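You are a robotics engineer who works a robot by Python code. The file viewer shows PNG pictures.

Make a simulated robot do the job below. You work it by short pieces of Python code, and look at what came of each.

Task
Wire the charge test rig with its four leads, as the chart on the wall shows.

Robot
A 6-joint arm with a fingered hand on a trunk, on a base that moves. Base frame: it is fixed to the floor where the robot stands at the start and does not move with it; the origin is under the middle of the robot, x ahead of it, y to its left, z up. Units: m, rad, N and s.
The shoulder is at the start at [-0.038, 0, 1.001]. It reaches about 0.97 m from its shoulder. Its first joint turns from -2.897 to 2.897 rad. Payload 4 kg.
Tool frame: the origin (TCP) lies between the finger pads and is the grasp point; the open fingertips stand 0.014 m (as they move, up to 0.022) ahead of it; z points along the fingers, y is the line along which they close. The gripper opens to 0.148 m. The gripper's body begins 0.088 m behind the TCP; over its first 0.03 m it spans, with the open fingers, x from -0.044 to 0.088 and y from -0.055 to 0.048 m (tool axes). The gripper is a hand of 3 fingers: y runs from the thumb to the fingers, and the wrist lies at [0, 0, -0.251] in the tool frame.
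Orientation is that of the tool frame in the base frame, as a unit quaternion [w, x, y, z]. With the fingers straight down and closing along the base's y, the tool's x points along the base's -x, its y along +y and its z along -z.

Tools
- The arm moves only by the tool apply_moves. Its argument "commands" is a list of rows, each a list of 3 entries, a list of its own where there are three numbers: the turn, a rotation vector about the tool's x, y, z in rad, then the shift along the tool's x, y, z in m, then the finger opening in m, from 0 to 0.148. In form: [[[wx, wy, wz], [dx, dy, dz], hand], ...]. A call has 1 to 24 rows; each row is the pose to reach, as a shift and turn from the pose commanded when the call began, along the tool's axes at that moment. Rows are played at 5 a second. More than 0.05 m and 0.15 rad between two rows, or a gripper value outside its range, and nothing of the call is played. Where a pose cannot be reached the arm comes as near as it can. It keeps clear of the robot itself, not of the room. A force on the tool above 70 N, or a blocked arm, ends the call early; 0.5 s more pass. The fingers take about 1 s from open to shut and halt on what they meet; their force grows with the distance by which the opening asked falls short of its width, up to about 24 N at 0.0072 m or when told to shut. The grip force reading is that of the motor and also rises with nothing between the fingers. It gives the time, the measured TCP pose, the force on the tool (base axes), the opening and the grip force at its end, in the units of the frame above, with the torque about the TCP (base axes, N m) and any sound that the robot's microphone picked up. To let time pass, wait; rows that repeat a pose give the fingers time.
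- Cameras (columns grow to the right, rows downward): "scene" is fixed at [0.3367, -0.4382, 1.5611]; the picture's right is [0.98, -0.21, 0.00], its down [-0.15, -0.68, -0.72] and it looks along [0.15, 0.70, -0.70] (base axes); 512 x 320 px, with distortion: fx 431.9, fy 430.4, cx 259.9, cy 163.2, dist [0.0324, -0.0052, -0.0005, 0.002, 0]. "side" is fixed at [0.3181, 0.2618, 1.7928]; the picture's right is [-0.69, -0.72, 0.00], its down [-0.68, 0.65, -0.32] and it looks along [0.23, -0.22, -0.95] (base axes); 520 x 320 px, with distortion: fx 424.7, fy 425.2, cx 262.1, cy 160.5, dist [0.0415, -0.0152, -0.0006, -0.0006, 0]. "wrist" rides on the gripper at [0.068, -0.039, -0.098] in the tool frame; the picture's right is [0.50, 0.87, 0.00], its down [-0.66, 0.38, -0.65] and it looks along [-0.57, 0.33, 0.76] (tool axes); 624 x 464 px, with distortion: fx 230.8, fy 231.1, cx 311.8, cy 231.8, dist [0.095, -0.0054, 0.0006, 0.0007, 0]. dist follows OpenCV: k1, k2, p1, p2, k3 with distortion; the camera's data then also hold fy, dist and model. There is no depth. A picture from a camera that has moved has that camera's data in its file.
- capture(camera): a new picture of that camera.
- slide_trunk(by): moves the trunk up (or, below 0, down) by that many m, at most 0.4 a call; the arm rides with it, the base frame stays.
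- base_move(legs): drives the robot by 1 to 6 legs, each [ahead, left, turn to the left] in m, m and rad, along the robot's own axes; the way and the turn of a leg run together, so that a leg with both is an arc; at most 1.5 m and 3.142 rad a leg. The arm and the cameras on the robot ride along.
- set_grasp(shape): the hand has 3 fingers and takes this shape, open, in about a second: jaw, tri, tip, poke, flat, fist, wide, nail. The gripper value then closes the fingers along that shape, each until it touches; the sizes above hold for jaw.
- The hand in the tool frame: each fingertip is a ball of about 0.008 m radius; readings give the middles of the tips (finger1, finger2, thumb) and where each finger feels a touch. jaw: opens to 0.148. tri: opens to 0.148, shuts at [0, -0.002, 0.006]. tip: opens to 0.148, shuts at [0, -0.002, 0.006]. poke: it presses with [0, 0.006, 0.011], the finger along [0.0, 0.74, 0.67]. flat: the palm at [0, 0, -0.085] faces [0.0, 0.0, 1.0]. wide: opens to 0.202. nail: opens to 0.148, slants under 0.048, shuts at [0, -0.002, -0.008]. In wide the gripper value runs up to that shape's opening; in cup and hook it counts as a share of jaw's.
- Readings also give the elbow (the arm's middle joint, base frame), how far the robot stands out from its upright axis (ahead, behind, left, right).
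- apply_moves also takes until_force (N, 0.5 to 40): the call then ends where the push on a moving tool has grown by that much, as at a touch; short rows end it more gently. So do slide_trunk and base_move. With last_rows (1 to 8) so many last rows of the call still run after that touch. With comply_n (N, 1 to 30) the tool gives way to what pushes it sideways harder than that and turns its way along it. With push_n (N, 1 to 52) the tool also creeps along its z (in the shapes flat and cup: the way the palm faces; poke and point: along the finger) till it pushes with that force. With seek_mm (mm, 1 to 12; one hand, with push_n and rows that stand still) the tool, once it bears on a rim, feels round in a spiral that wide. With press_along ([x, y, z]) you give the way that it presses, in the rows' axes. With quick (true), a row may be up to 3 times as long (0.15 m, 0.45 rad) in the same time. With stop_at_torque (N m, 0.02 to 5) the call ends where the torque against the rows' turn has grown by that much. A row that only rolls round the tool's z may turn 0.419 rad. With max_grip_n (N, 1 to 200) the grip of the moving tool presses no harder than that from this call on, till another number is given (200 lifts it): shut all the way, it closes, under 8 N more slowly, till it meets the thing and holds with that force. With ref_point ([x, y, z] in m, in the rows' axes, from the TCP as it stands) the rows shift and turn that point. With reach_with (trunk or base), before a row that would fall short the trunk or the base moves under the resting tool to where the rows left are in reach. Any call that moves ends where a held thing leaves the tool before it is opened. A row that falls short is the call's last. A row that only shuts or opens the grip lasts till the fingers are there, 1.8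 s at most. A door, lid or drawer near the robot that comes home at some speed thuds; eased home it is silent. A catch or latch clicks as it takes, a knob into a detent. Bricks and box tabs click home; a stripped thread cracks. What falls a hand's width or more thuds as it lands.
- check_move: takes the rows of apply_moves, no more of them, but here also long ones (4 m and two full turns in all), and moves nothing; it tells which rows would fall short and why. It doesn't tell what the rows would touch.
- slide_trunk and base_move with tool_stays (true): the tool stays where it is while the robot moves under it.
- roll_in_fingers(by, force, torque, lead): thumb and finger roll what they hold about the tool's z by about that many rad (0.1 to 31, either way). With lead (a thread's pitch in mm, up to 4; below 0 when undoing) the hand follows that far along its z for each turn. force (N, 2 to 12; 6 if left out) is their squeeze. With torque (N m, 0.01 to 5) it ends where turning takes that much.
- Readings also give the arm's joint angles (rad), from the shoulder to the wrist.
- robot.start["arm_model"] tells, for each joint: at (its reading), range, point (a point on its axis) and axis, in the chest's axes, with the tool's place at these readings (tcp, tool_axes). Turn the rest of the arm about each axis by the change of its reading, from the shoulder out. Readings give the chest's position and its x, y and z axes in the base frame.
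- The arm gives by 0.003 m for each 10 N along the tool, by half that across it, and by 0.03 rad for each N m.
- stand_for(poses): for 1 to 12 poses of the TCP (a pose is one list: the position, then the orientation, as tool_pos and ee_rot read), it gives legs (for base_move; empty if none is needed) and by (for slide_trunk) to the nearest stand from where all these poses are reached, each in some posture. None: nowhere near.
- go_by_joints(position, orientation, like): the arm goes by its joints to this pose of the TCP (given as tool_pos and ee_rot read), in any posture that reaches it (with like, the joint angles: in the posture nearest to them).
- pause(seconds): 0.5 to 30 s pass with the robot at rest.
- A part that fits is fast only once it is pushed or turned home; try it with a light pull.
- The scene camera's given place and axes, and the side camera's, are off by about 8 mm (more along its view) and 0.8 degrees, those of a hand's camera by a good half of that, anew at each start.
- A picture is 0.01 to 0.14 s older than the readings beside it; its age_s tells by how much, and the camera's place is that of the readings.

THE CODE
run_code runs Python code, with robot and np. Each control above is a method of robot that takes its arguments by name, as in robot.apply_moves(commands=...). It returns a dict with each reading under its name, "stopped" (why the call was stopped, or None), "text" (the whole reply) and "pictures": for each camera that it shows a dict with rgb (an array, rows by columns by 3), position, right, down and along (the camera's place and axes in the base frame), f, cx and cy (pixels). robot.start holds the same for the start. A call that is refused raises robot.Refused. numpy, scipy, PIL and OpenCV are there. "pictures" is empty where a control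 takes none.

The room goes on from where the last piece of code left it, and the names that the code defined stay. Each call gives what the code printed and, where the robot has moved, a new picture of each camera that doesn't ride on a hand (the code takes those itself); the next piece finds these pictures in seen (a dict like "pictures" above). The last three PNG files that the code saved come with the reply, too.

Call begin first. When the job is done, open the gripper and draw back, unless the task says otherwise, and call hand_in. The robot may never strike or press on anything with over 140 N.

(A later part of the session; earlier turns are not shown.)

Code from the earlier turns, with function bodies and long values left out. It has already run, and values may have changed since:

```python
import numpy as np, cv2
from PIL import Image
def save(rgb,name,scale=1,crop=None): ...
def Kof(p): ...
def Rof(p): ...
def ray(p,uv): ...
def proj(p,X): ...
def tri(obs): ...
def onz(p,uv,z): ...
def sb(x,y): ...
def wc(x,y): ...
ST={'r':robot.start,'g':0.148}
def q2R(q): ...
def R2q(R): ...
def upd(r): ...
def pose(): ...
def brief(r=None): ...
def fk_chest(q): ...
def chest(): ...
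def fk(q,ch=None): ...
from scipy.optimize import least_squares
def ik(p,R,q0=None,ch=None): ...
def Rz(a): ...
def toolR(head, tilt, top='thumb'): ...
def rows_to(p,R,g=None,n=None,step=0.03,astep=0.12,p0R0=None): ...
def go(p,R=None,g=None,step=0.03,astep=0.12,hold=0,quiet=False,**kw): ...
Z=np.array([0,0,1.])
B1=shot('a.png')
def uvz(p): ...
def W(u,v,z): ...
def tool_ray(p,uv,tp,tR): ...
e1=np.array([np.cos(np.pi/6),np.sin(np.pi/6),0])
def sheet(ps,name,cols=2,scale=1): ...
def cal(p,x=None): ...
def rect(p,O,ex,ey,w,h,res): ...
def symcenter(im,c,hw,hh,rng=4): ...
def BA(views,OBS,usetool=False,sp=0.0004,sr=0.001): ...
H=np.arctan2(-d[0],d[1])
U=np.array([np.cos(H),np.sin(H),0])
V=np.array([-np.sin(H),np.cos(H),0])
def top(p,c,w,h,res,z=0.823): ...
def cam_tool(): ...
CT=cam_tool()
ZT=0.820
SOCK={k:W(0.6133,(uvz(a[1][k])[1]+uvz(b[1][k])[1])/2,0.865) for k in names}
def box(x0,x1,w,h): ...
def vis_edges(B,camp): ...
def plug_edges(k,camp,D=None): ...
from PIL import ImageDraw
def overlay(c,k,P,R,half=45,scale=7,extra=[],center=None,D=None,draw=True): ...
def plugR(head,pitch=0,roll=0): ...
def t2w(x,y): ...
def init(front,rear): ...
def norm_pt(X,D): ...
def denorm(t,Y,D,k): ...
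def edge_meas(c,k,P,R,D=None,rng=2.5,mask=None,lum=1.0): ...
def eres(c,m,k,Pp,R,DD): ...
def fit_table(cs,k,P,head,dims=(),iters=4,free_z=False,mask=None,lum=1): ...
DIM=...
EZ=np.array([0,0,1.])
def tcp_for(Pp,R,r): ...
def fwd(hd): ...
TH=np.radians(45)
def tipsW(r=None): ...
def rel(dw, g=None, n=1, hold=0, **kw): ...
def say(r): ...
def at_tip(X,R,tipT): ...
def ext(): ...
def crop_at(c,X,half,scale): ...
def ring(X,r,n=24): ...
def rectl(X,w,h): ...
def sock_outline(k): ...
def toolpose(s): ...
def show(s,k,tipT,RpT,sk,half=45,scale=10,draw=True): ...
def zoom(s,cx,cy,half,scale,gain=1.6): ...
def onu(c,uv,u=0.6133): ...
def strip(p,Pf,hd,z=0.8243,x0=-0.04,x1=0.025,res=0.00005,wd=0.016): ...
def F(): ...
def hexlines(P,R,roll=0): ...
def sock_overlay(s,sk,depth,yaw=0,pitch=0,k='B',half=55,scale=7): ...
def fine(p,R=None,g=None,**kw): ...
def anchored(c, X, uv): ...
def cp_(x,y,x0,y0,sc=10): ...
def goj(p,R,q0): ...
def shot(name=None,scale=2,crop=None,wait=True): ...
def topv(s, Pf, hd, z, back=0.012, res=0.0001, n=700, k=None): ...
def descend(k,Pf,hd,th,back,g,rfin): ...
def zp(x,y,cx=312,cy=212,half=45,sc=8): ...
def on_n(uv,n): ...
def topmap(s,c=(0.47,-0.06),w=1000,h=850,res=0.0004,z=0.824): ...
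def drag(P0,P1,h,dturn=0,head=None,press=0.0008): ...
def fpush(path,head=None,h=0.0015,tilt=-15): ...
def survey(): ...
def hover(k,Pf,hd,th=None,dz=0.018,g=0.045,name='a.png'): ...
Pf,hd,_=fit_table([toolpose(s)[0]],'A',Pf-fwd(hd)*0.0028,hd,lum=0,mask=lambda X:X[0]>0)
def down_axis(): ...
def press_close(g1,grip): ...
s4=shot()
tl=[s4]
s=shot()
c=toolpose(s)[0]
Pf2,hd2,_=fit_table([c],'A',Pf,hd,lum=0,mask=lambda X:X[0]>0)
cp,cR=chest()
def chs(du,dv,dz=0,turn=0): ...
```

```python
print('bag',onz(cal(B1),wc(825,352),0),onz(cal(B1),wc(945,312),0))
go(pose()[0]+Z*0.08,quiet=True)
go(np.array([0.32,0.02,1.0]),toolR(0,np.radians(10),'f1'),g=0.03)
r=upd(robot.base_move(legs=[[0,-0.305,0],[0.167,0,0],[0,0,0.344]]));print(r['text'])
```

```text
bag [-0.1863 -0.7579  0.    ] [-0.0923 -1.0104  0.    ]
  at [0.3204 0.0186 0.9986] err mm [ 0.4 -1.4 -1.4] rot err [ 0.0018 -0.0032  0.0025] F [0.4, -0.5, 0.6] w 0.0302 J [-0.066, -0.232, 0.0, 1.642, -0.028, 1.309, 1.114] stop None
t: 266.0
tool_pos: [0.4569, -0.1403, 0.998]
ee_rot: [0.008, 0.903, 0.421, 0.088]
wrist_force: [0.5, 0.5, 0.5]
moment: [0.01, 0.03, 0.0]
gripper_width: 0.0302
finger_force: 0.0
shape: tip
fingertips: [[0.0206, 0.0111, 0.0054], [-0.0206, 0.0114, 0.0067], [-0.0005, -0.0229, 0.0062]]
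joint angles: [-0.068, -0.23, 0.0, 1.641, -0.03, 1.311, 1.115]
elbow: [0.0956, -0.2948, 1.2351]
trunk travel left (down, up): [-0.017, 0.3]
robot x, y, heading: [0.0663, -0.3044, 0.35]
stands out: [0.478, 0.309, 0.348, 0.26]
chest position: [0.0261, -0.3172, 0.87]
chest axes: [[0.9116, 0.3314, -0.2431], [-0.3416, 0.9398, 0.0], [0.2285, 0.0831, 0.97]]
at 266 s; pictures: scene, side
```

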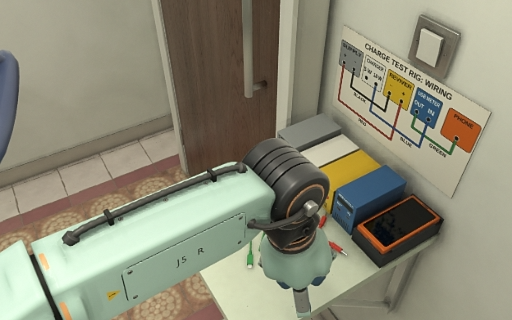

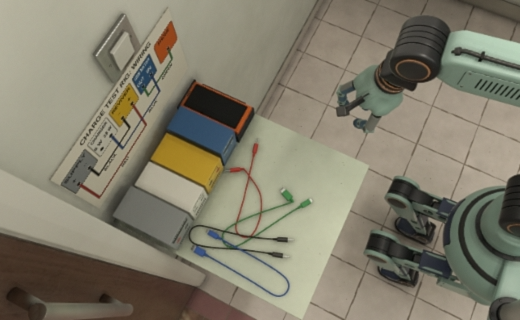

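```python
TOP='thumb';ET=np.array([0,-1.,0]);NL=np.array([-1.,0,0])
def tR(hd,th): return toolR(hd,th,TOP)
def tcp_for(Pp,R,r): return Pp-R@(-0.5*r*ET+0.006*EZ)
go(W(0.44,-0.10,0.98),toolR(H,np.radians(10),'f2'),g=0.148)
go(W(0.48,-0.06,0.93),toolR(H,np.radians(20),'f2'))
c1=shot()
go(W(0.50,-0.03,0.94),tR(H,np.radians(40)),g=0.05)
go(W(0.55,-0.06,0.90),tR(H,np.radians(45)))
c2=shot('b.png')
ims=[]
for s in (c1,c2):
    im=Image.fromarray(rect(toolpose(s)[0],W(0.6133,-0.055,0.865),-V,-Z,1300,200,0.0003));d=ImageDraw.Draw(im)
    for k_ in SOCK:
        x=649.5-(uvz(SOCK[k_])[1]+0.055)/0.0003;d.line([x-12,99.5,x+12,99.5],fill=(0,255,255));d.line([x,88,x,112],fill=(0,255,255))
    ims.append(np.array(im))
sheet(ims,'a.png',cols=1)
```

```text
at [0.4469 0.0536 0.9811] err mm [-1.0526 -0.6074  1.1   ] rot err [-0.0016  0.0001  0.0046] F [0.0, -0.2, 0.0] w 0.1478 J [-0.534, 0.079, 0.0, 1.333, -0.215, 1.367, -0.506] stop None
  at [0.4717 0.1062 0.9299] err mm [-0.4239  0.8482 -0.1   ] rot err [ 0.0009 -0.0007 -0.0054] F [0.0, 0.0, -0.8] w 0.1478 J [-0.599, 0.141, 0.0, 1.433, -0.368, 1.086, -0.346] stop None
  at [0.4814 0.139  0.9386] err mm [ 0.5621 -1.3384 -1.4   ] rot err [-0.007   0.0007  0.0031] F [-0.6, -0.6, 0.5] w 0.0502 J [-0.716, 0.093, 0.0, 1.625, -0.824, 0.817, -2.028] stop None
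  at [0.5376 0.1283 0.8997] err mm [-0.4252 -0.6532 -0.3   ] rot err [0.0034 0.0084 0.0012] F [0.1, 0.0, -0.5] w 0.0502 J [-0.593, 0.15, 0.0, 1.681, -0.979, 0.611, -1.915] stop None
at 277 s; pictures: scene, side, b.png, a.png
```

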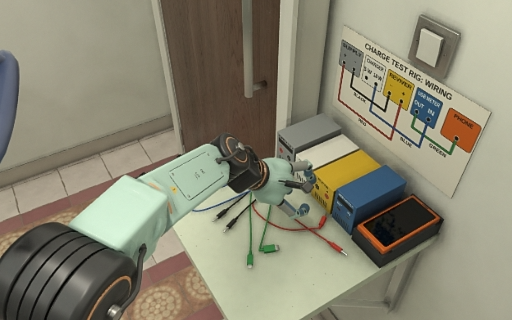

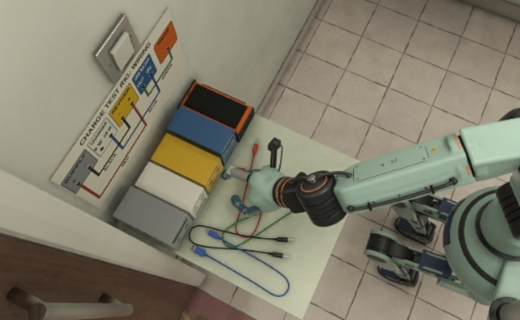

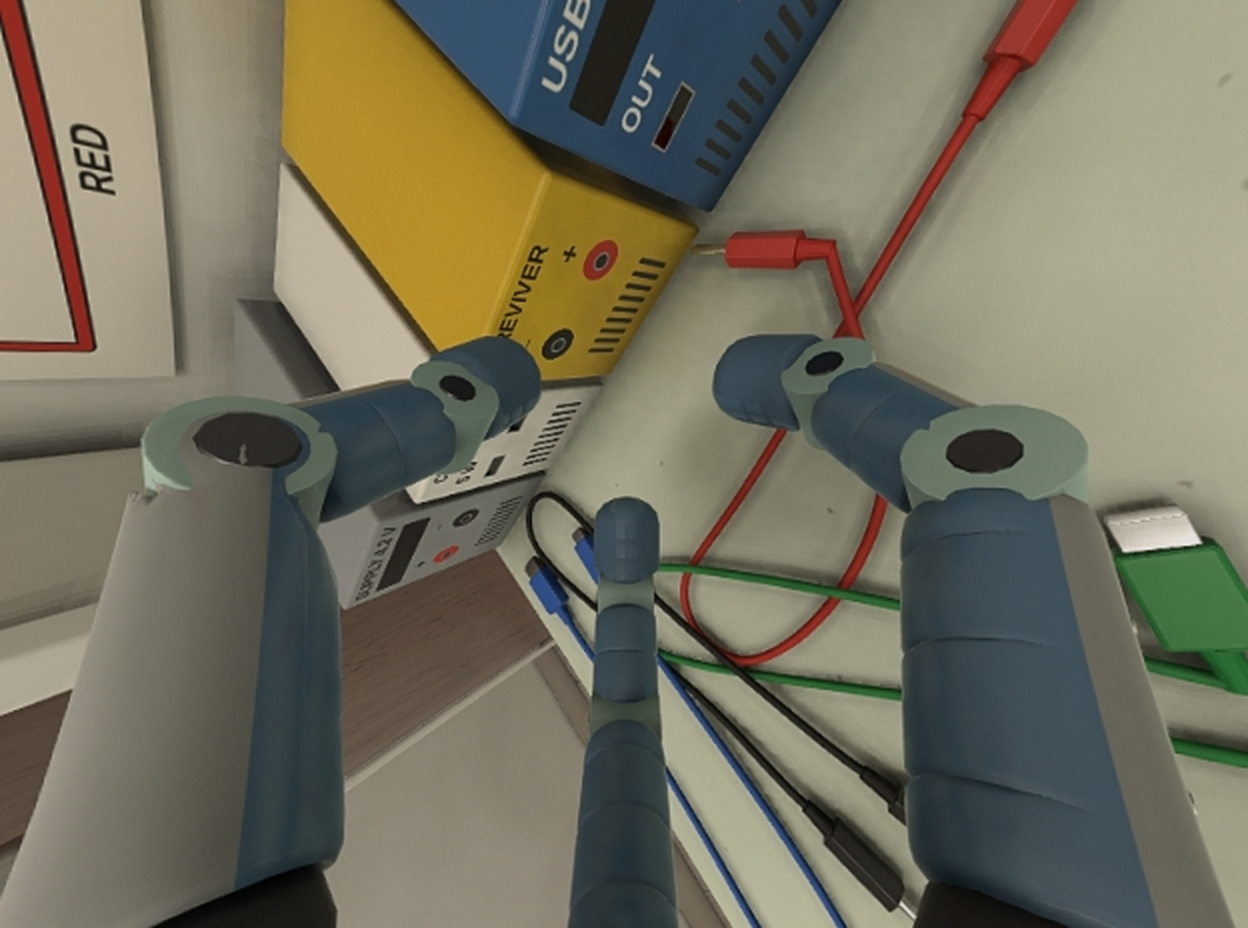

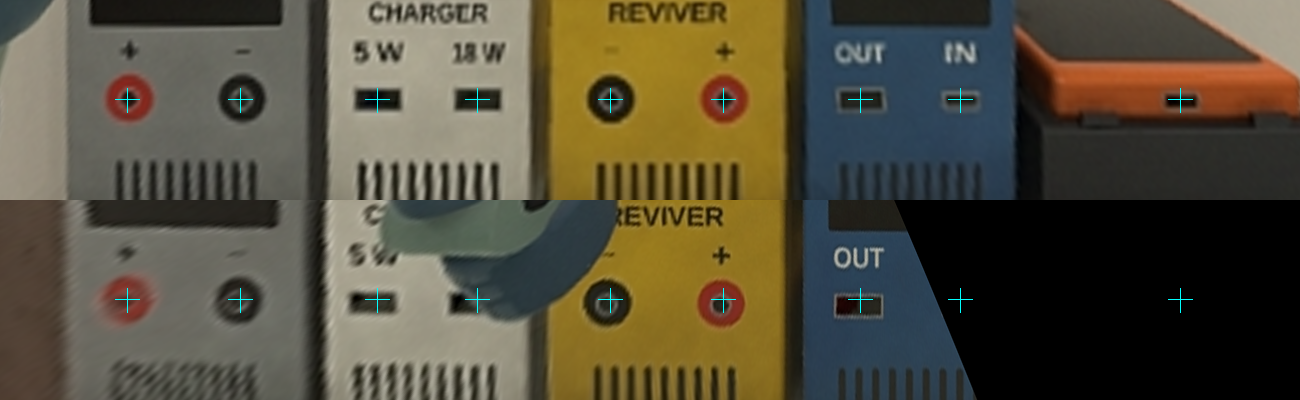

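```python
def hover(k,Pf,hd,th=None,dz=0.018,g=0.045):
    th=TH if th is None else th
    R=tR(hd,th);pin=Pf-fwd(hd)*0.03;pin[2]=ZT+0.0105
    T=tcp_for(pin,R,0.015)
    go(T+Z*0.06,R,g=g,quiet=True);go(T+Z*dz+np.cross(Z,fwd(hd))*0.008,R,step=0.02,quiet=True)
    s=shot();print(ST['r']['joint angles']);return s
def descend(k,Pf,hd,th,back,g,rfin):
    R=tR(hd,th);pin=Pf-fwd(hd)*back;pin[2]=ZT+0.0105
    T=tcp_for(pin,R,rfin)+Z*0.5*(g/2+0.008-rfin)*np.sin(th)
    go(T+Z*0.02,R,g=g,step=0.02,quiet=True);go(T+Z*0.005,R,step=0.007,quiet=True,until_force=3.0)
    go(T-Z*0.004,R,step=0.001,until_force=2.0,quiet=True)
    s=shot();say(ST['r']);ptips(Pf,hd);return s
def ptips(Pf,hd): print('  tips in plug frame mm',((tipsW()-[Pf[0],Pf[1],ZT])@plugR(hd)*1000).round(1).tolist())
def both(s,k,Pf,hd): return [topv(s,Pf,hd,ZT+DIM[k]['h']/2,k=k),overlay(toolpose(s)[0],k,Pf,plugR(hd),50,7)]
Pf,hd=Pf2,hd2
s=hover('A',Pf,hd)
Pf,hd,_=fit_table([toolpose(s)[0]],'A',Pf,hd,lum=0,mask=lambda X:X[0]>0)
s1=descend('A',Pf,hd,TH,0.021,0.024,0.0135)
sheet(both(s,'A',Pf,hd)+both(s1,'A',Pf,hd),'a.png')
```

```text
[-0.805, 0.07, 0.0, 1.981, -1.21, 0.953, -1.236]
A uvz [ 0.4575 -0.1065  0.8238] head-H -23.0 {} n 27 med 0.13 
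  ! ["stopped in row 7: the force on the tool changed by as much as was asked; the commanded pose now lies on the row's line, as far along as the tool got"]
  uvz [ 0.4383 -0.0978  0.8413] F(uvz) [-0.7 -0.1  1.4] mean w 0.0243 ff 0.1 []
  tips in plug frame mm [[-24.4, -16.4, 10.4], [-23.4, 17.4, 11.0], [-2.7, 0.1, 31.2]]
at 284 s; pictures: scene, side, a.png
```

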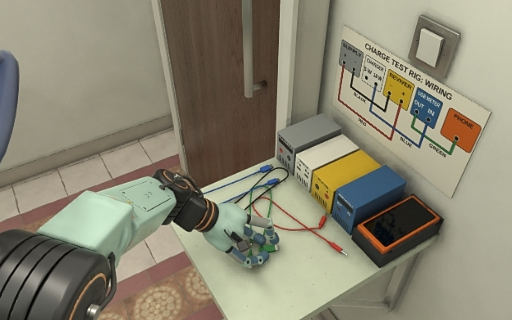

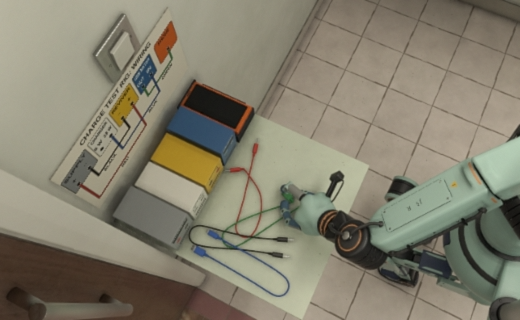

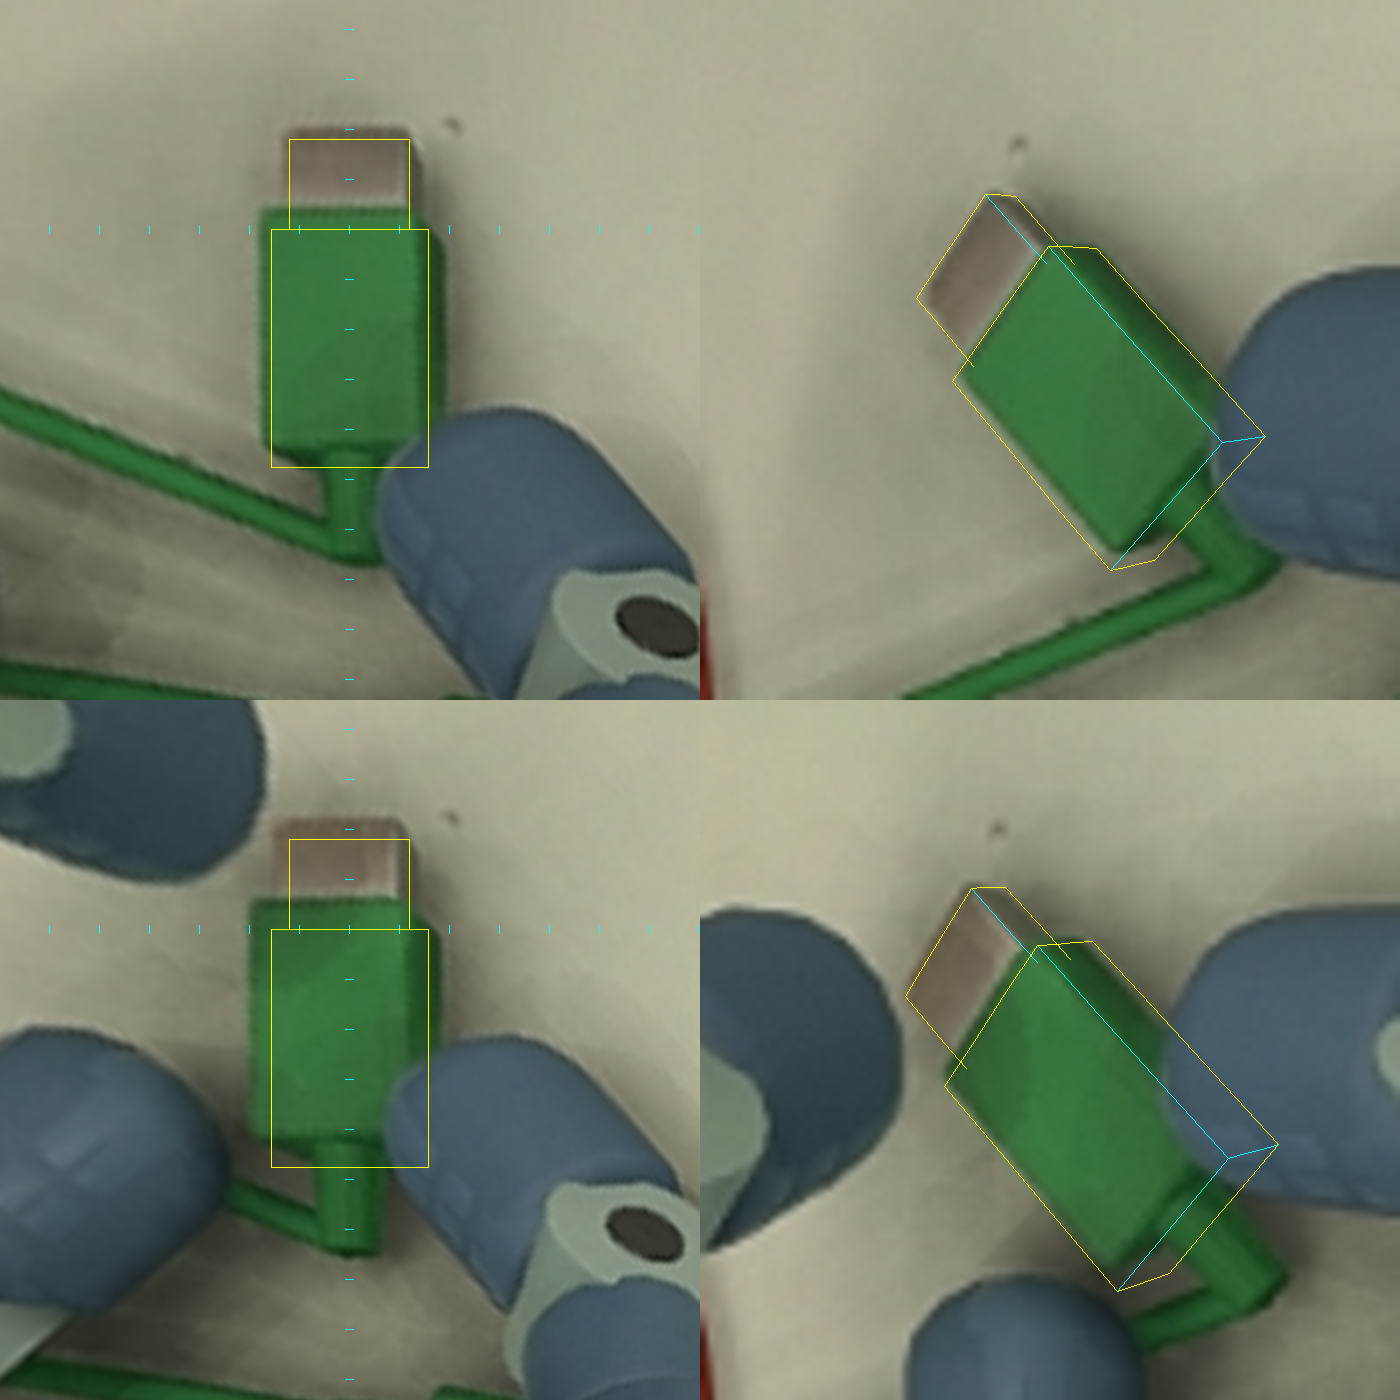

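```python
rel(fwd(hd)*0.003+Z*0.0003)
r=rel([0,0,0],g=0.0,hold=3,max_grip_n=8);ptips(Pf,hd)
tl=[shot()]
r=rel(Z*0.010,n=4,hold=1);tl.append(shot());print(r['fingertips'])
for f in [14,24]:
    r=rel([0,0,0],hold=4,max_grip_n=f);print(r['fingertips']);tl.append(shot())
sheet([zoom(x,312,212,45,7,1.4) for x in tl],'a.png',cols=2)
```

```text
uvz [ 0.4413 -0.1001  0.8422] F(uvz) [-0.5  0.6  1.4]  w 0.0255 ff 0.1 []
  uvz [ 0.441  -0.0998  0.8423] F(uvz) [-0.   0.2  0.7] mean w 0.0005 ff 7.8 ['touch: [[0.0084, 0.0059, 0.0115], [-0.0064, 0.0062, 0.0113], -]']
  tips in plug frame mm [[-16.9, -12.8, 15.0], [-16.9, 11.4, 15.1], [-14.6, -0.3, 18.8]]
  uvz [ 0.4407 -0.1008  0.8527] F(uvz) [-0.2 -0.2 -0.7]  w 0.0 ff 7.5 ['touch: [[0.0079, 0.0061, 0.0111], [-0.0075, 0.0078, 0.0113], -]']
[[0.0125, 0.0045, 0.0057], [-0.0117, 0.0044, 0.0058], [0.0, 0.0002, 0.0047]]
  uvz [ 0.4408 -0.1006  0.8524] F(uvz) [ 0.1  0.2 -0.2] mean w 0.0004 ff 14.0 ['touch: [[0.0089, 0.0031, 0.0098], [-0.0061, 0.0073, 0.0101], -]']
[[0.0119, 0.0012, 0.004], [-0.0109, 0.0063, 0.0051], [-0.0007, 0.0028, 0.0027]]
  uvz [ 0.4408 -0.1006  0.8525] F(uvz) [ 0.   0.2 -0.1] mean w 0.0 ff 24.0 []
[[-0.0003, -0.0128, -0.0034], [0.0003, -0.0007, 0.0021], [-0.0002, 0.0208, -0.0104]]
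at 293 s; pictures: scene, side, a.png
```

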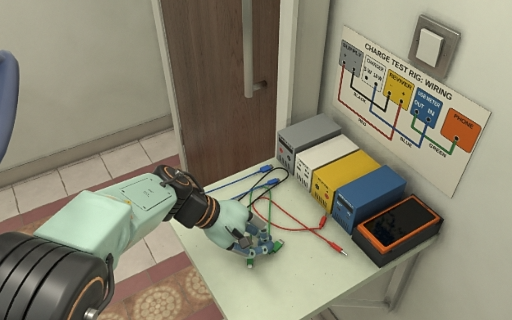

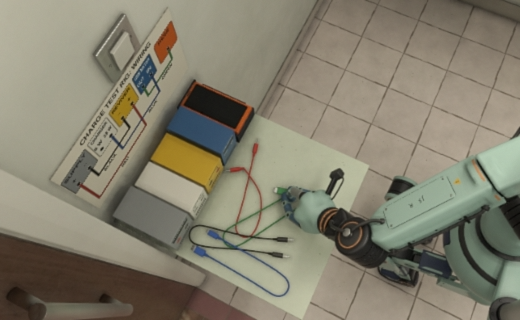

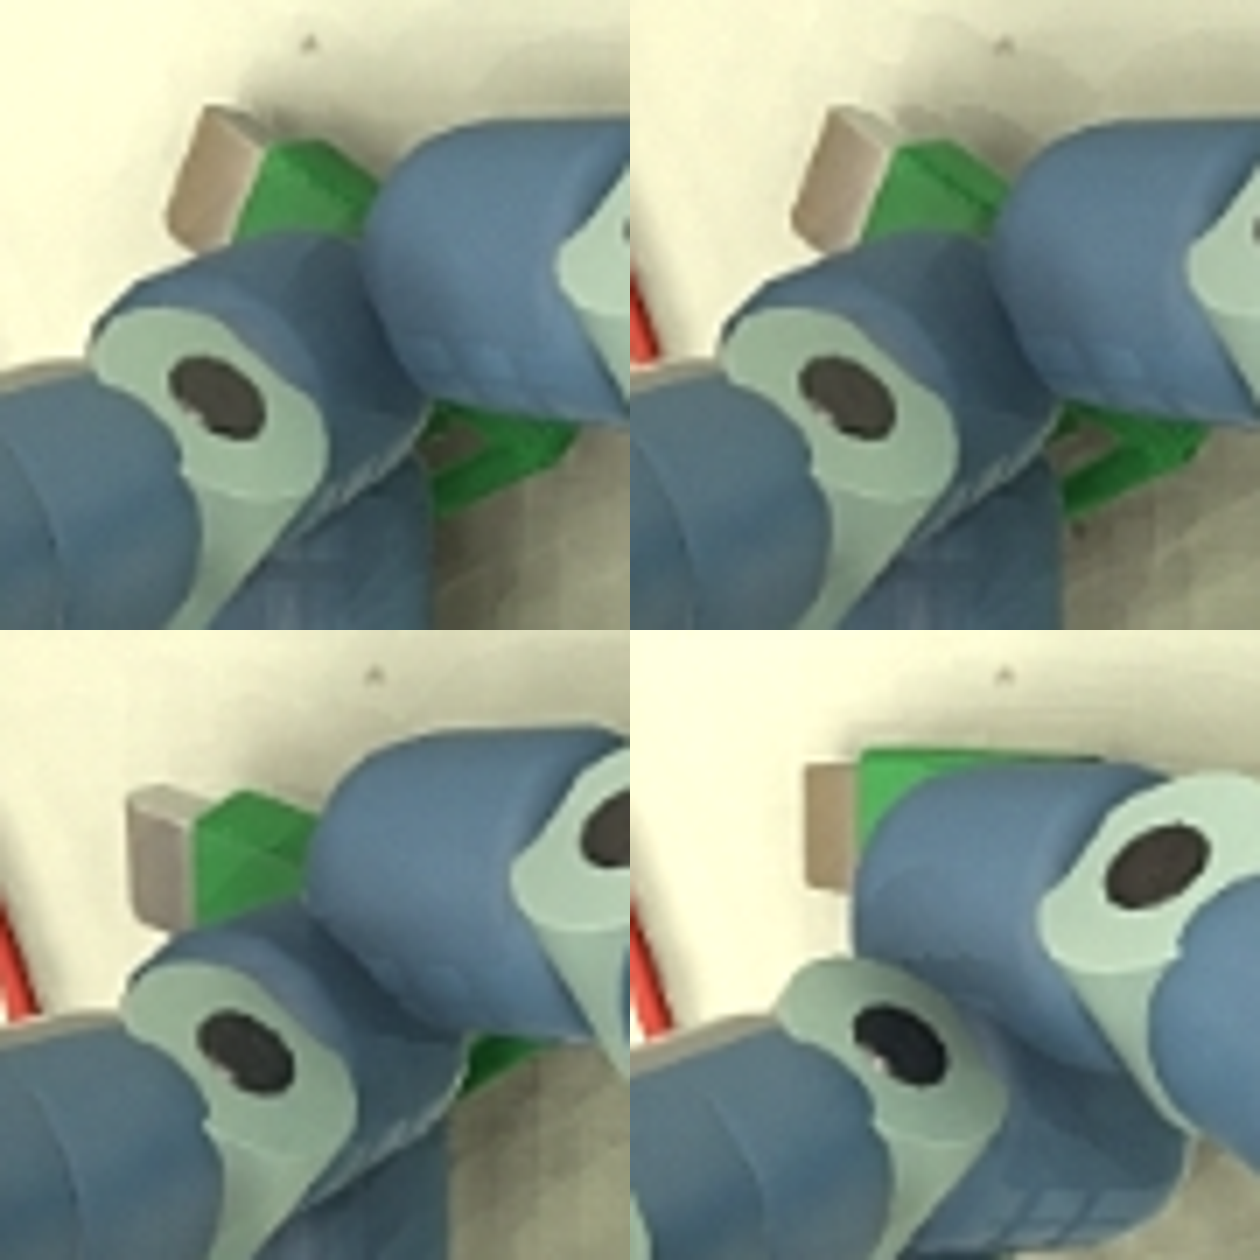

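```python
hold8=tl[1]
rel(Z*0.01,max_grip_n=8)
r=rel([0,0,0],g=0.05,hold=2);print(r['fingertips'])
s=shot('b.png');save(topmap(s,(0.45,-0.11),800,700,0.00015),'a.png')
```

```text
uvz [ 0.4422 -0.0979  0.8602] F(uvz) [ 0.3  0.1 -0.1]  w 0.0 ff 11.0 []
  uvz [ 0.442  -0.0979  0.8604] F(uvz) [-0.1 -0.1 -0.2] mean w 0.0493 ff 0.0 []
[[0.0285, 0.0166, 0.006], [-0.0279, 0.0159, 0.0061], [0.0002, -0.0336, 0.0063]]
at 297 s; pictures: scene, side, b.png, a.png
```

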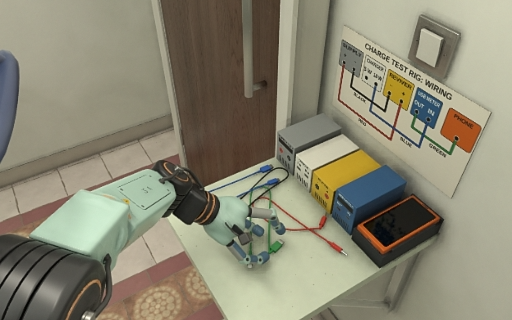

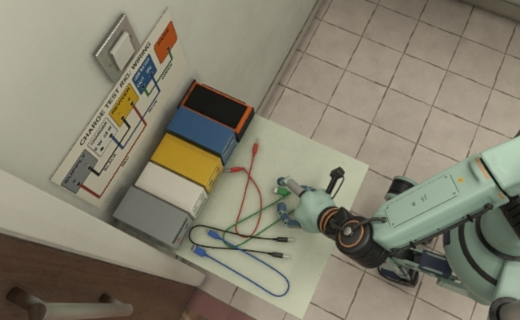

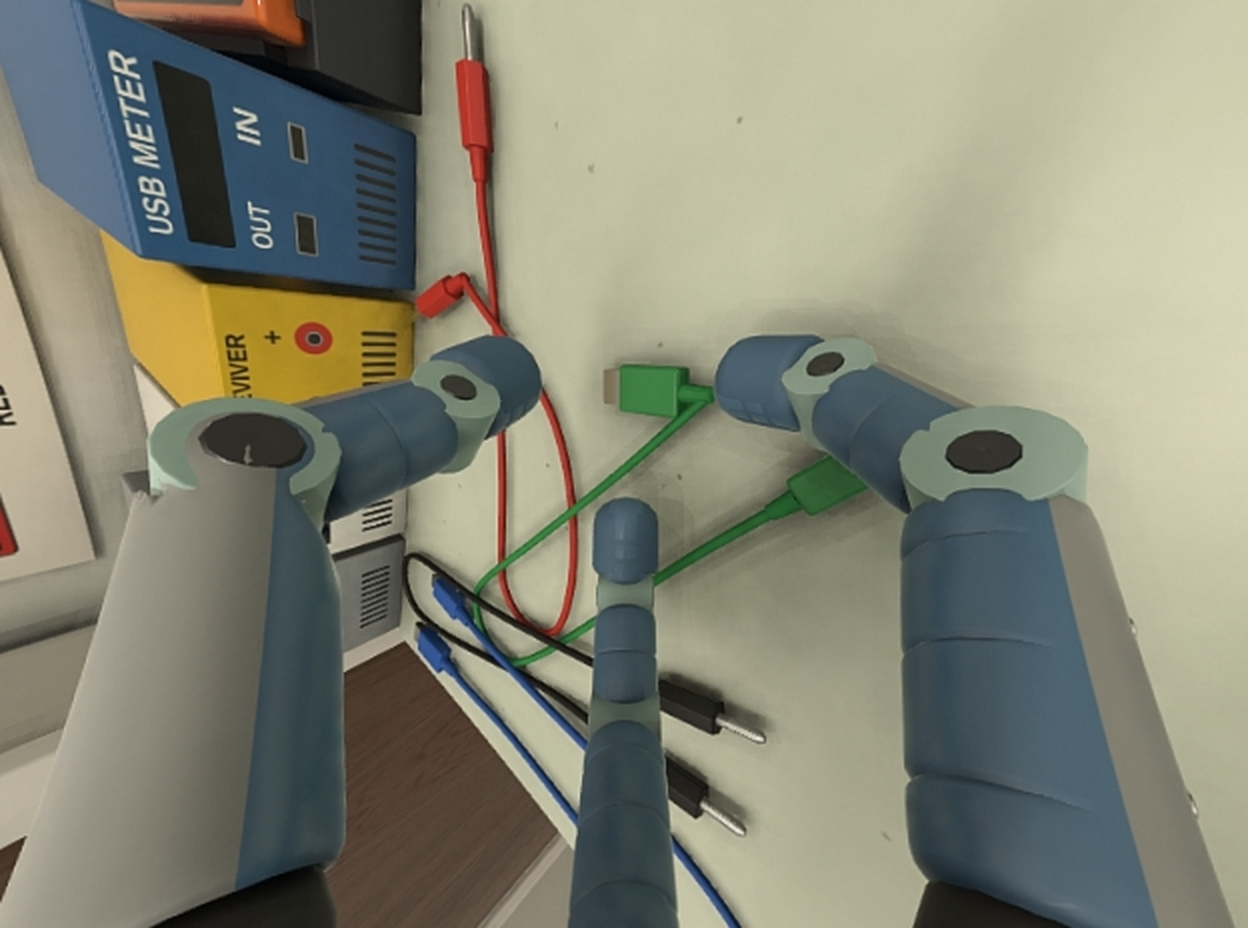

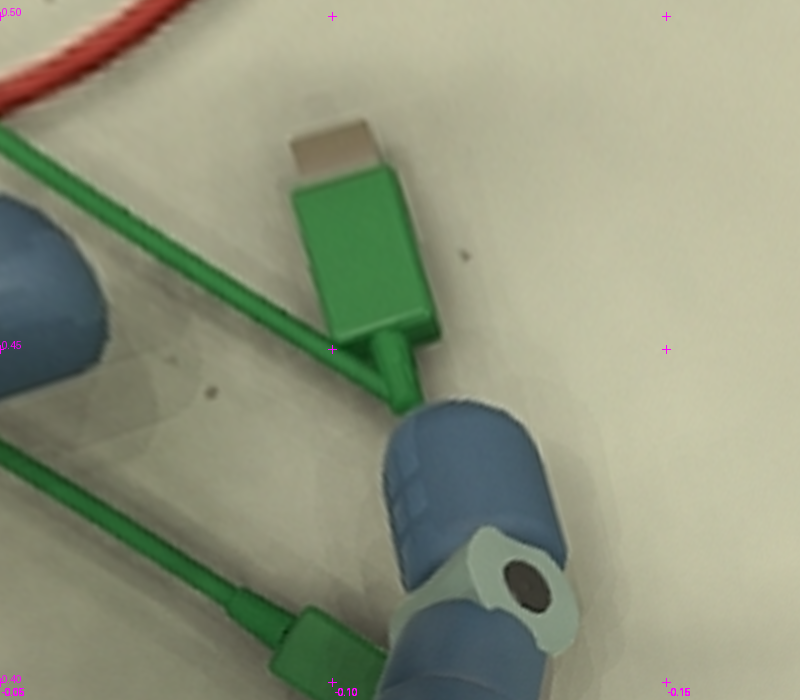

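```python
def fpush(path,head=None,h=0.001,tilt=-15,finger='f2'):
    e={'f1':e1,'f2':np.array([-e1[0],e1[1],0]),'thumb':ET}[finger]
    R=toolR(H if head is None else head,np.radians(tilt),finger);off=R@(0.082*e+0.006*EZ)
    P=[W(u,v,ZT+0.0095+h)-off for u,v in path]
    print(ik(P[0],R))
    go(P[0]+Z*0.05,R,g=0.148,quiet=True,hold=2);go(P[0]+Z*0.012,R,step=0.02,quiet=True)
    go(P[0],R,step=0.002,until_force=2.0,quiet=True);say(ST['r'])
    if ST['r']['stopped']: rel(Z*0.001)
    for a_,b_ in zip(P,P[1:]):
        r=rel(b_-a_,n=int(np.linalg.norm(b_-a_)/0.004)+1,until_force=5.0)
        if r['stopped']: break
    rel(Z*0.04,n=3)
go(pose()[0]+Z*0.07,quiet=True)
J0=np.array([0.442,-0.111]);arc=[tuple(J0+r_*np.array([np.cos(np.radians(a_)),np.sin(np.radians(a_))])) for a_,r_ in [(40,0.041),(25,0.036),(5,0.031),(-15,0.030),(-35,0.030)]]
fpush(arc,head=H-np.radians(20),finger='thumb')
go(W(0.44,-0.10,0.89),tR(H-np.radians(55),TH),g=0.07,quiet=True)
s=shot('b.png');save(topmap(s,(0.45,-0.12),800,700,0.00015),'a.png')
```

```text
(array([-0.4693,  0.3055,  0.    ,  1.347 ,  0.0811,  1.4494, -2.3374]), 5.952457845713354e-11)
  uvz [ 0.3998 -0.0583  0.8593] F(uvz) [ 0.1  0.7 -0.2]  w 0.1472 ff 0.1 []
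  uvz [ 0.4013 -0.0691  0.8609] F(uvz) [ 0.  -0.5  0.2]  w 0.1472 ff 0.1 []
  uvz [ 0.3993 -0.0806  0.8591] F(uvz) [ 0.4 -0.4  0.2]  w 0.1472 ff 0.1 []
  uvz [ 0.3979 -0.0935  0.8586] F(uvz) [-0.1 -0.2  0.5]  w 0.1472 ff 0.0 []
  uvz [ 0.3948 -0.1023  0.8589] F(uvz) [-0.1  0.6  0.2]  w 0.1472 ff 0.1 []
  uvz [ 0.3945 -0.1019  0.8997] F(uvz) [-0.2  0.9 -0.7]  w 0.1472 ff 0.0 []
at 311 s; pictures: scene, side, b.png, a.png
```

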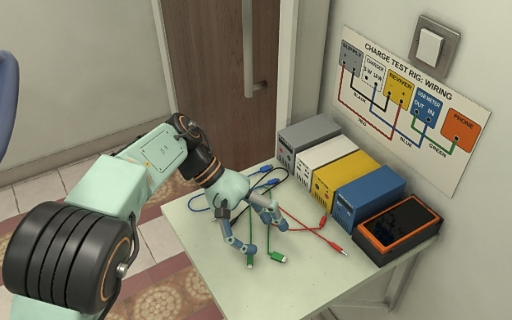

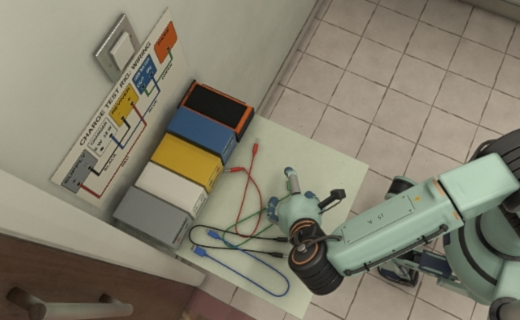

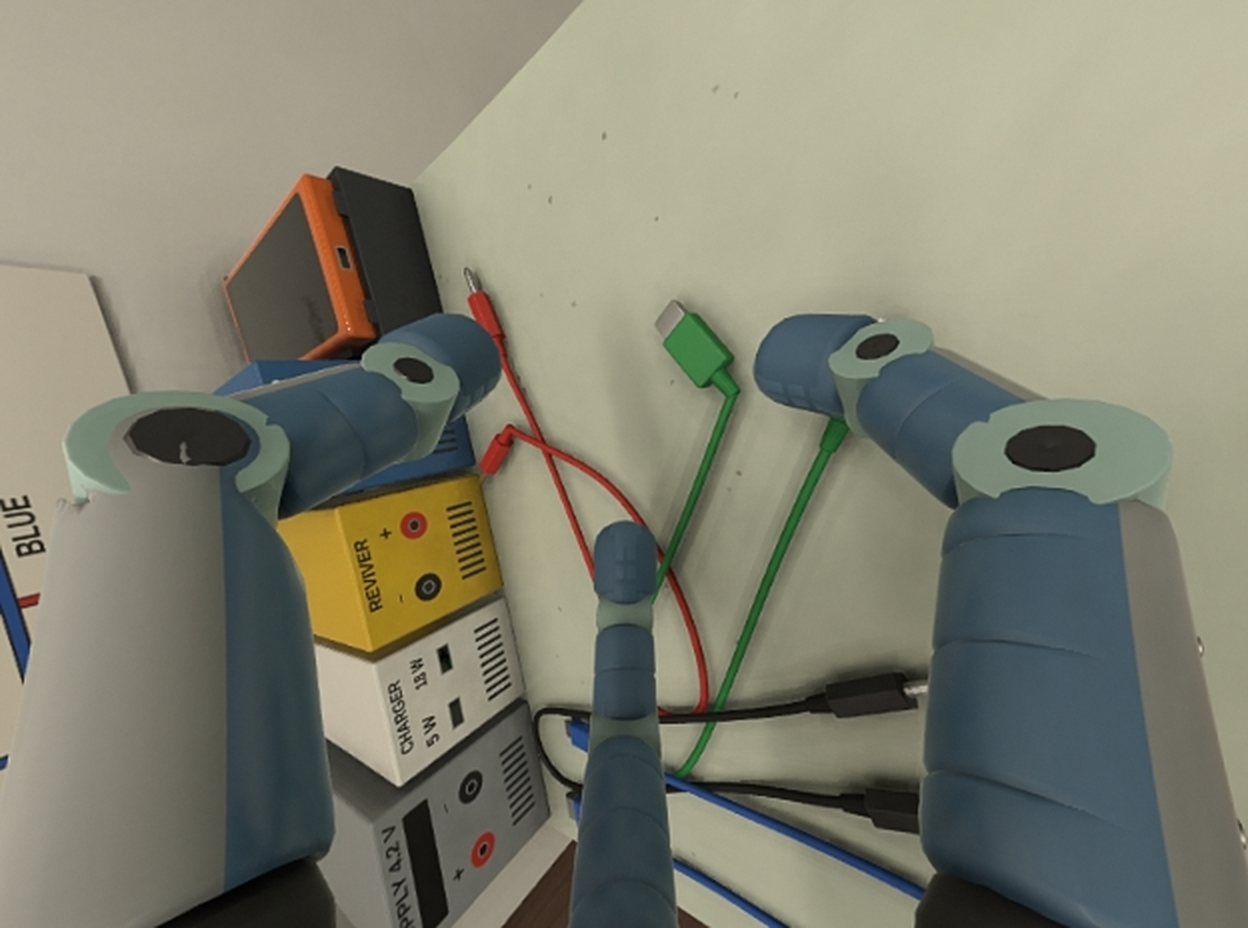

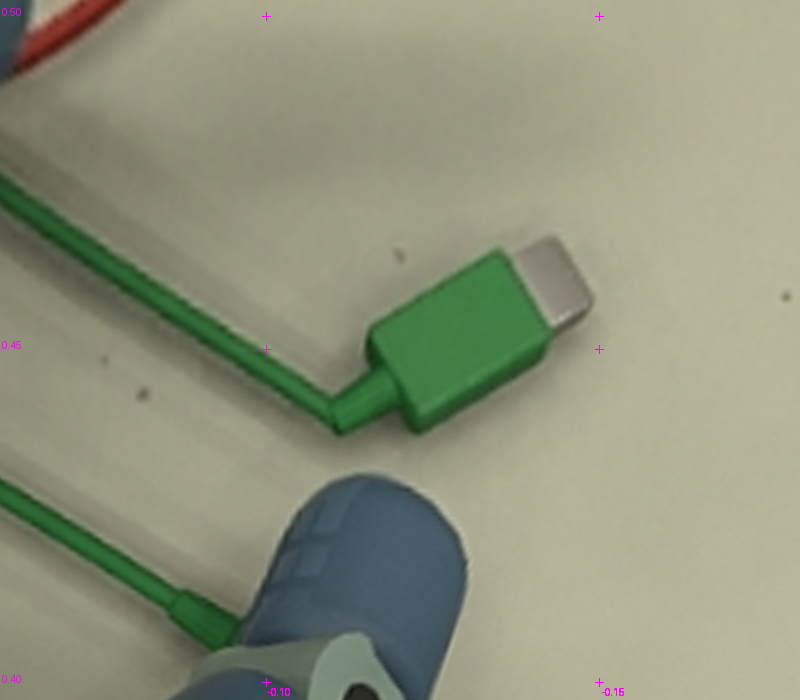

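```python
RT0=tR(0,TH)  # tool -> (fwd,left,up) at a 45 degree tilt
def kp(k):
    D=DIM[k]
    return {'sr':[D['ml'],-D['mw']/2,D['mh']/2],'sl':[D['ml'],D['mw']/2,D['mh']/2],'br':[0,-D['w']/2+.0004,D['h']/2-.0004],'bl':[0,D['w']/2-.0004,D['h']/2-.0004],
            'tip':[D['ml'],0,0],'end':[-D['L']-0.010,0,0],'r0':[0,-D['mw']/2,D['mh']/2],'l0':[0,D['mw']/2,D['mh']/2],'base':[0,0,0]}
def unp(x): return RT0.T@x[:3],RT0.T@plugR(x[3],x[4],x[5])
def prior(x,tips,k,sl=0.0006):
    m=RT0@(tips[0]+tips[1])/2;Rp=plugR(*x[3:6]);q=x[:3]+Rp[:,0]*(m[0]-x[0])/Rp[0,0]
    return np.array([(q[1]-m[1])/sl,x[3]/0.07,x[4]/0.3,x[5]/(0.001 if k=='B' else 0.08)])
def showx(x): print('  plug in hand: front face fwd/left/up mm',(x[:3]*1000).round(1),'yaw,pitch,roll deg',np.degrees(x[3:]).round(1))
def pnp(k,picks,tips,x0=None):
    K=kp(k);X=np.array([K[n] for n in picks]);uv=np.array(list(picks.values()))
    def f(x):
        P_,R_=unp(x);return np.r_[((proj(CT,X@R_.T+P_)-uv)/0.6).ravel(),prior(x,tips,k)]
    s=least_squares(f,np.array([0.02,0,-0.015,0,0,0]) if x0 is None else x0,x_scale=[.001]*3+[.02]*3);showx(s.x);print('  res',s.fun.round(1));return s.x
def handcam(s): return dict(CT,rgb=s['rgb'])
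def finger_mask(rgb,k):
    f=rgb.astype('f4');r,g,b=f[...,0],f[...,1],f[...,2]
    m=(b>r*1.12)&(b>g*1.03)&(b<r*2.0+8)&(g>r*1.05)
    return cv2.dilate(cv2.morphologyEx(m.astype('u1'),cv2.MORPH_OPEN,np.ones((3,3))),np.ones((5,5)))>0
def refine(k,s,x,iters=4,extra=None):
    c=handcam(s);fm=finger_mask(s['rgb'],k);fm[212:]=True
    for it in range(iters):
        P_,R_=unp(x);m=[e for e in edge_meas(c,k,P_,R_,rng=2 if it<2 else 1.25) if not fm[int(round(e[2][1])),int(round(e[2][0]))]]
        f=lambda y:np.r_[eres(c,m,k,*unp(y),DIM[k])/0.5,prior(y,s['tips'],k),extra(y) if extra else []]
        o=least_squares(f,x,x_scale=[.001]*3+[.02]*3,loss='soft_l1');x=o.x
    showx(x);print('  n',len(m),'sd',(np.sqrt(np.diag(np.linalg.inv(o.jac.T@o.jac)))*[1000,1000,1000,57,57,57]).round(1));return x
def hshow(k,s,x,half=36,scale=10,cen=(305,200),draw=True):
    P_,R_=unp(x);o,d=ray(CT,cen);s2=dict(handcam(s));s2['rgb']=np.clip(s['rgb']*1.3,0,255).astype('u1')
    return overlay(s2,k,P_,R_,half,scale,extra=[P_+R_@kp(k)['end']],center=o+d*0.1,draw=draw)
z7=lambda x,y:zp(x,y,sc=7)
x8=pnp('A',{'sr':z7(205,108),'sl':z7(163,222),'br':z7(263,146),'end':z7(570,445)},hold8['tips'])
save(hshow('A',hold8,x8),'b.png')
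Pf=topmap.f(528,290);hd=H-np.radians(57)
Pf,hd,_=fit_table([toolpose(s)[0]],'A',Pf,hd,lum=0,mask=lambda X:X[0]>0)
s1=descend('A',Pf,hd,TH,0.0195,0.024,0.0135)
sheet(both(s1,'A',Pf,hd),'a.png')
```

```text
plug in hand: front face fwd/left/up mm [ 23.2   4.  -17.9] yaw,pitch,roll deg [11.1  1.5 -5.2]
  res [-1.2 -0.7  0.   0.3  1.6  0.2 -0.4  0.1  0.1  2.8  0.1 -1.1]
A uvz [ 0.4571 -0.1379  0.8238] head-H -58.8 {} n 36 med 0.28 
  ! ['touch: [[0.0141, 0.013, 0.0149], [-0.0143, 0.0131, 0.014], -]', "stopped in row 10: the force on the tool changed by as much as was asked; the commanded pose now lies on the row's line, as far along as the tool got"]
  uvz [ 0.4467 -0.121   0.8392] F(uvz) [ 0.2 -0.4  0.5] mean w 0.0241 ff 0.1 ['touch: [[0.0124, 0.0118, 0.015], [-0.0133, 0.0125, 0.0151], -]']
  tips in plug frame mm [[-22.7, -17.2, 7.7], [-22.3, 17.5, 8.1], [-1.5, -0.7, 29.4]]
at 316 s; pictures: scene, side, b.png, a.png
```

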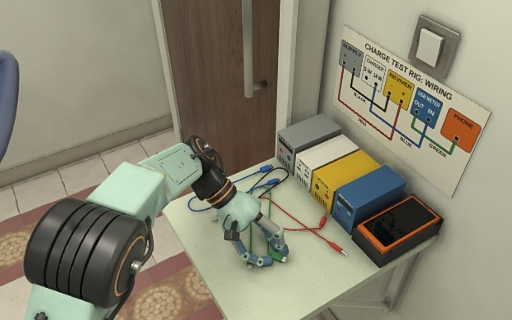

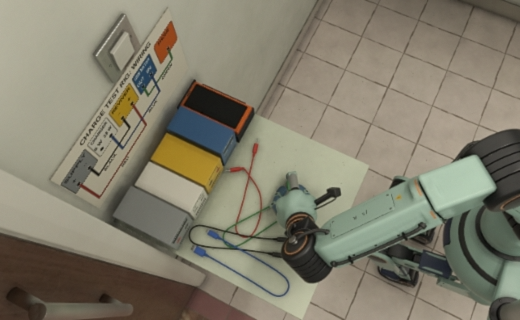

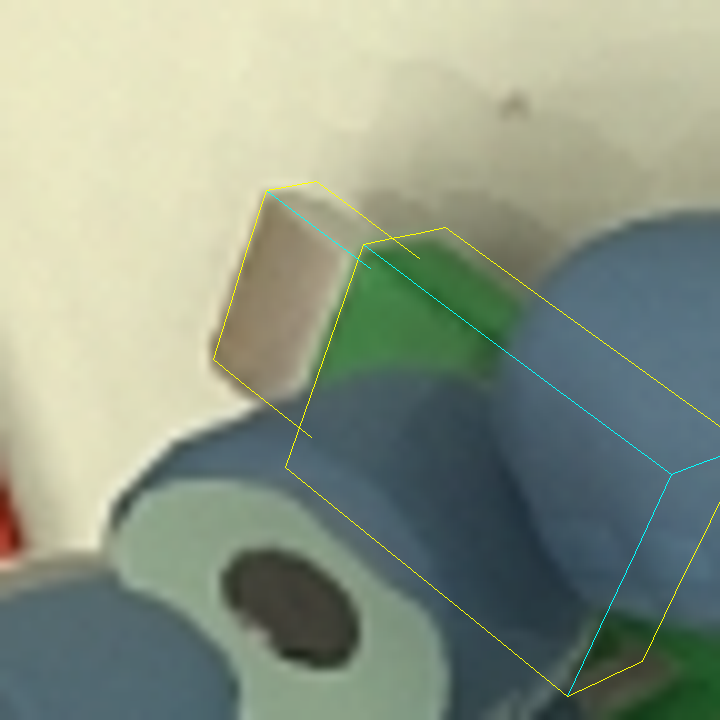

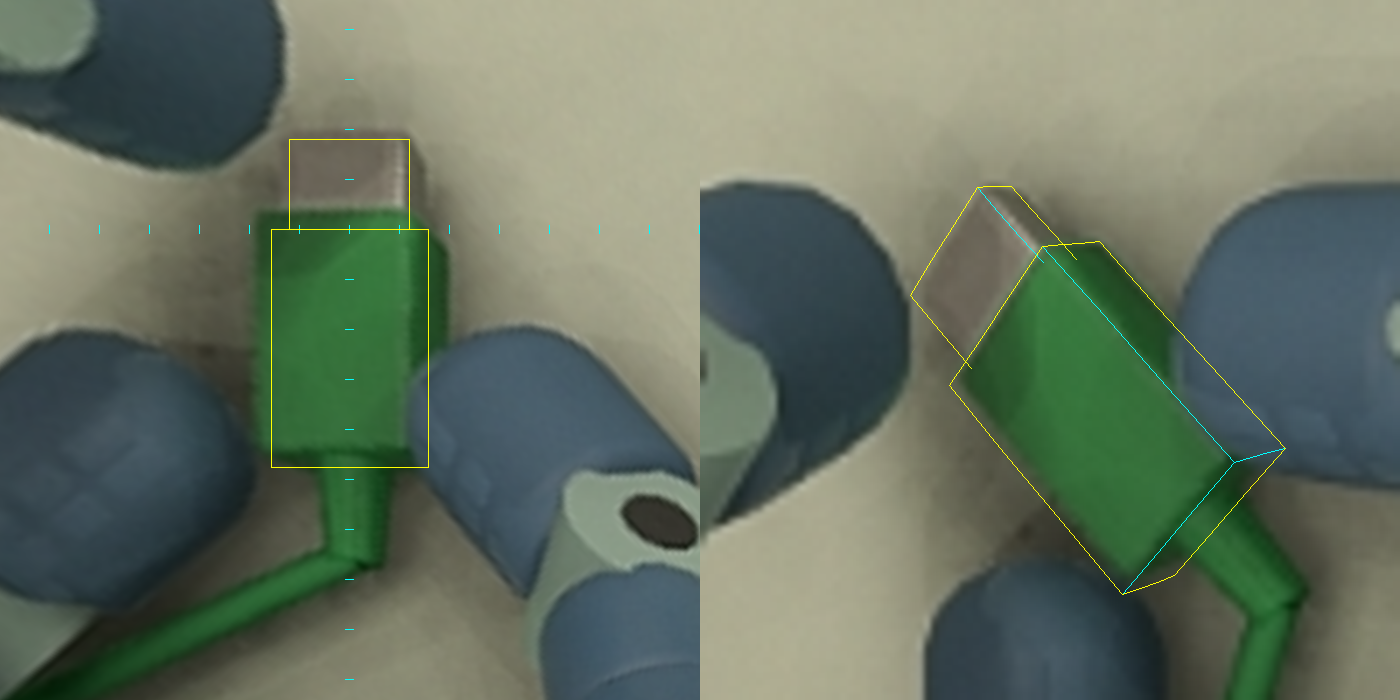

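```python
rel(fwd(hd)*0.001)
r=rel([0,0,0],g=0.0,hold=3,max_grip_n=7);ptips(Pf,hd)
tl=[shot()]
r=rel(Z*0.010,n=4,hold=1);tl.append(shot());print(r['fingertips'])
sheet([zoom(x,312,212,45,8,1.3) for x in tl],'a.png',cols=2)
```

```text
uvz [ 0.4464 -0.1217  0.8407] F(uvz) [-0.4  0.8  1.5]  w 0.0242 ff 0.0 ['touch: [[0.0146, 0.014, 0.0145], [-0.0134, 0.0133, 0.0145], -]']
  uvz [ 0.4466 -0.1218  0.8402] F(uvz) [-0.1 -0.1  0.2] mean w 0.0096 ff 6.7 ['touch: [[0.0081, 0.0061, 0.0065], [-0.0081, 0.0047, 0.0045], -]']
  tips in plug frame mm [[-19.5, -15.2, 13.4], [-18.9, 12.0, 14.3], [-17.2, -0.3, 19.7]]
  uvz [ 0.447  -0.1221  0.8496] F(uvz) [0.5 1.1 0.5]  w 0.0096 ff 7.0 ['touch: [[0.0079, 0.0057, 0.0061], [-0.0083, 0.0051, 0.0055], -]']
[[0.0145, 0.005, 0.0046], [-0.0127, 0.0039, 0.0045], [-0.0004, -0.0011, 0.0018]]
at 321 s; pictures: scene, side, a.png
```

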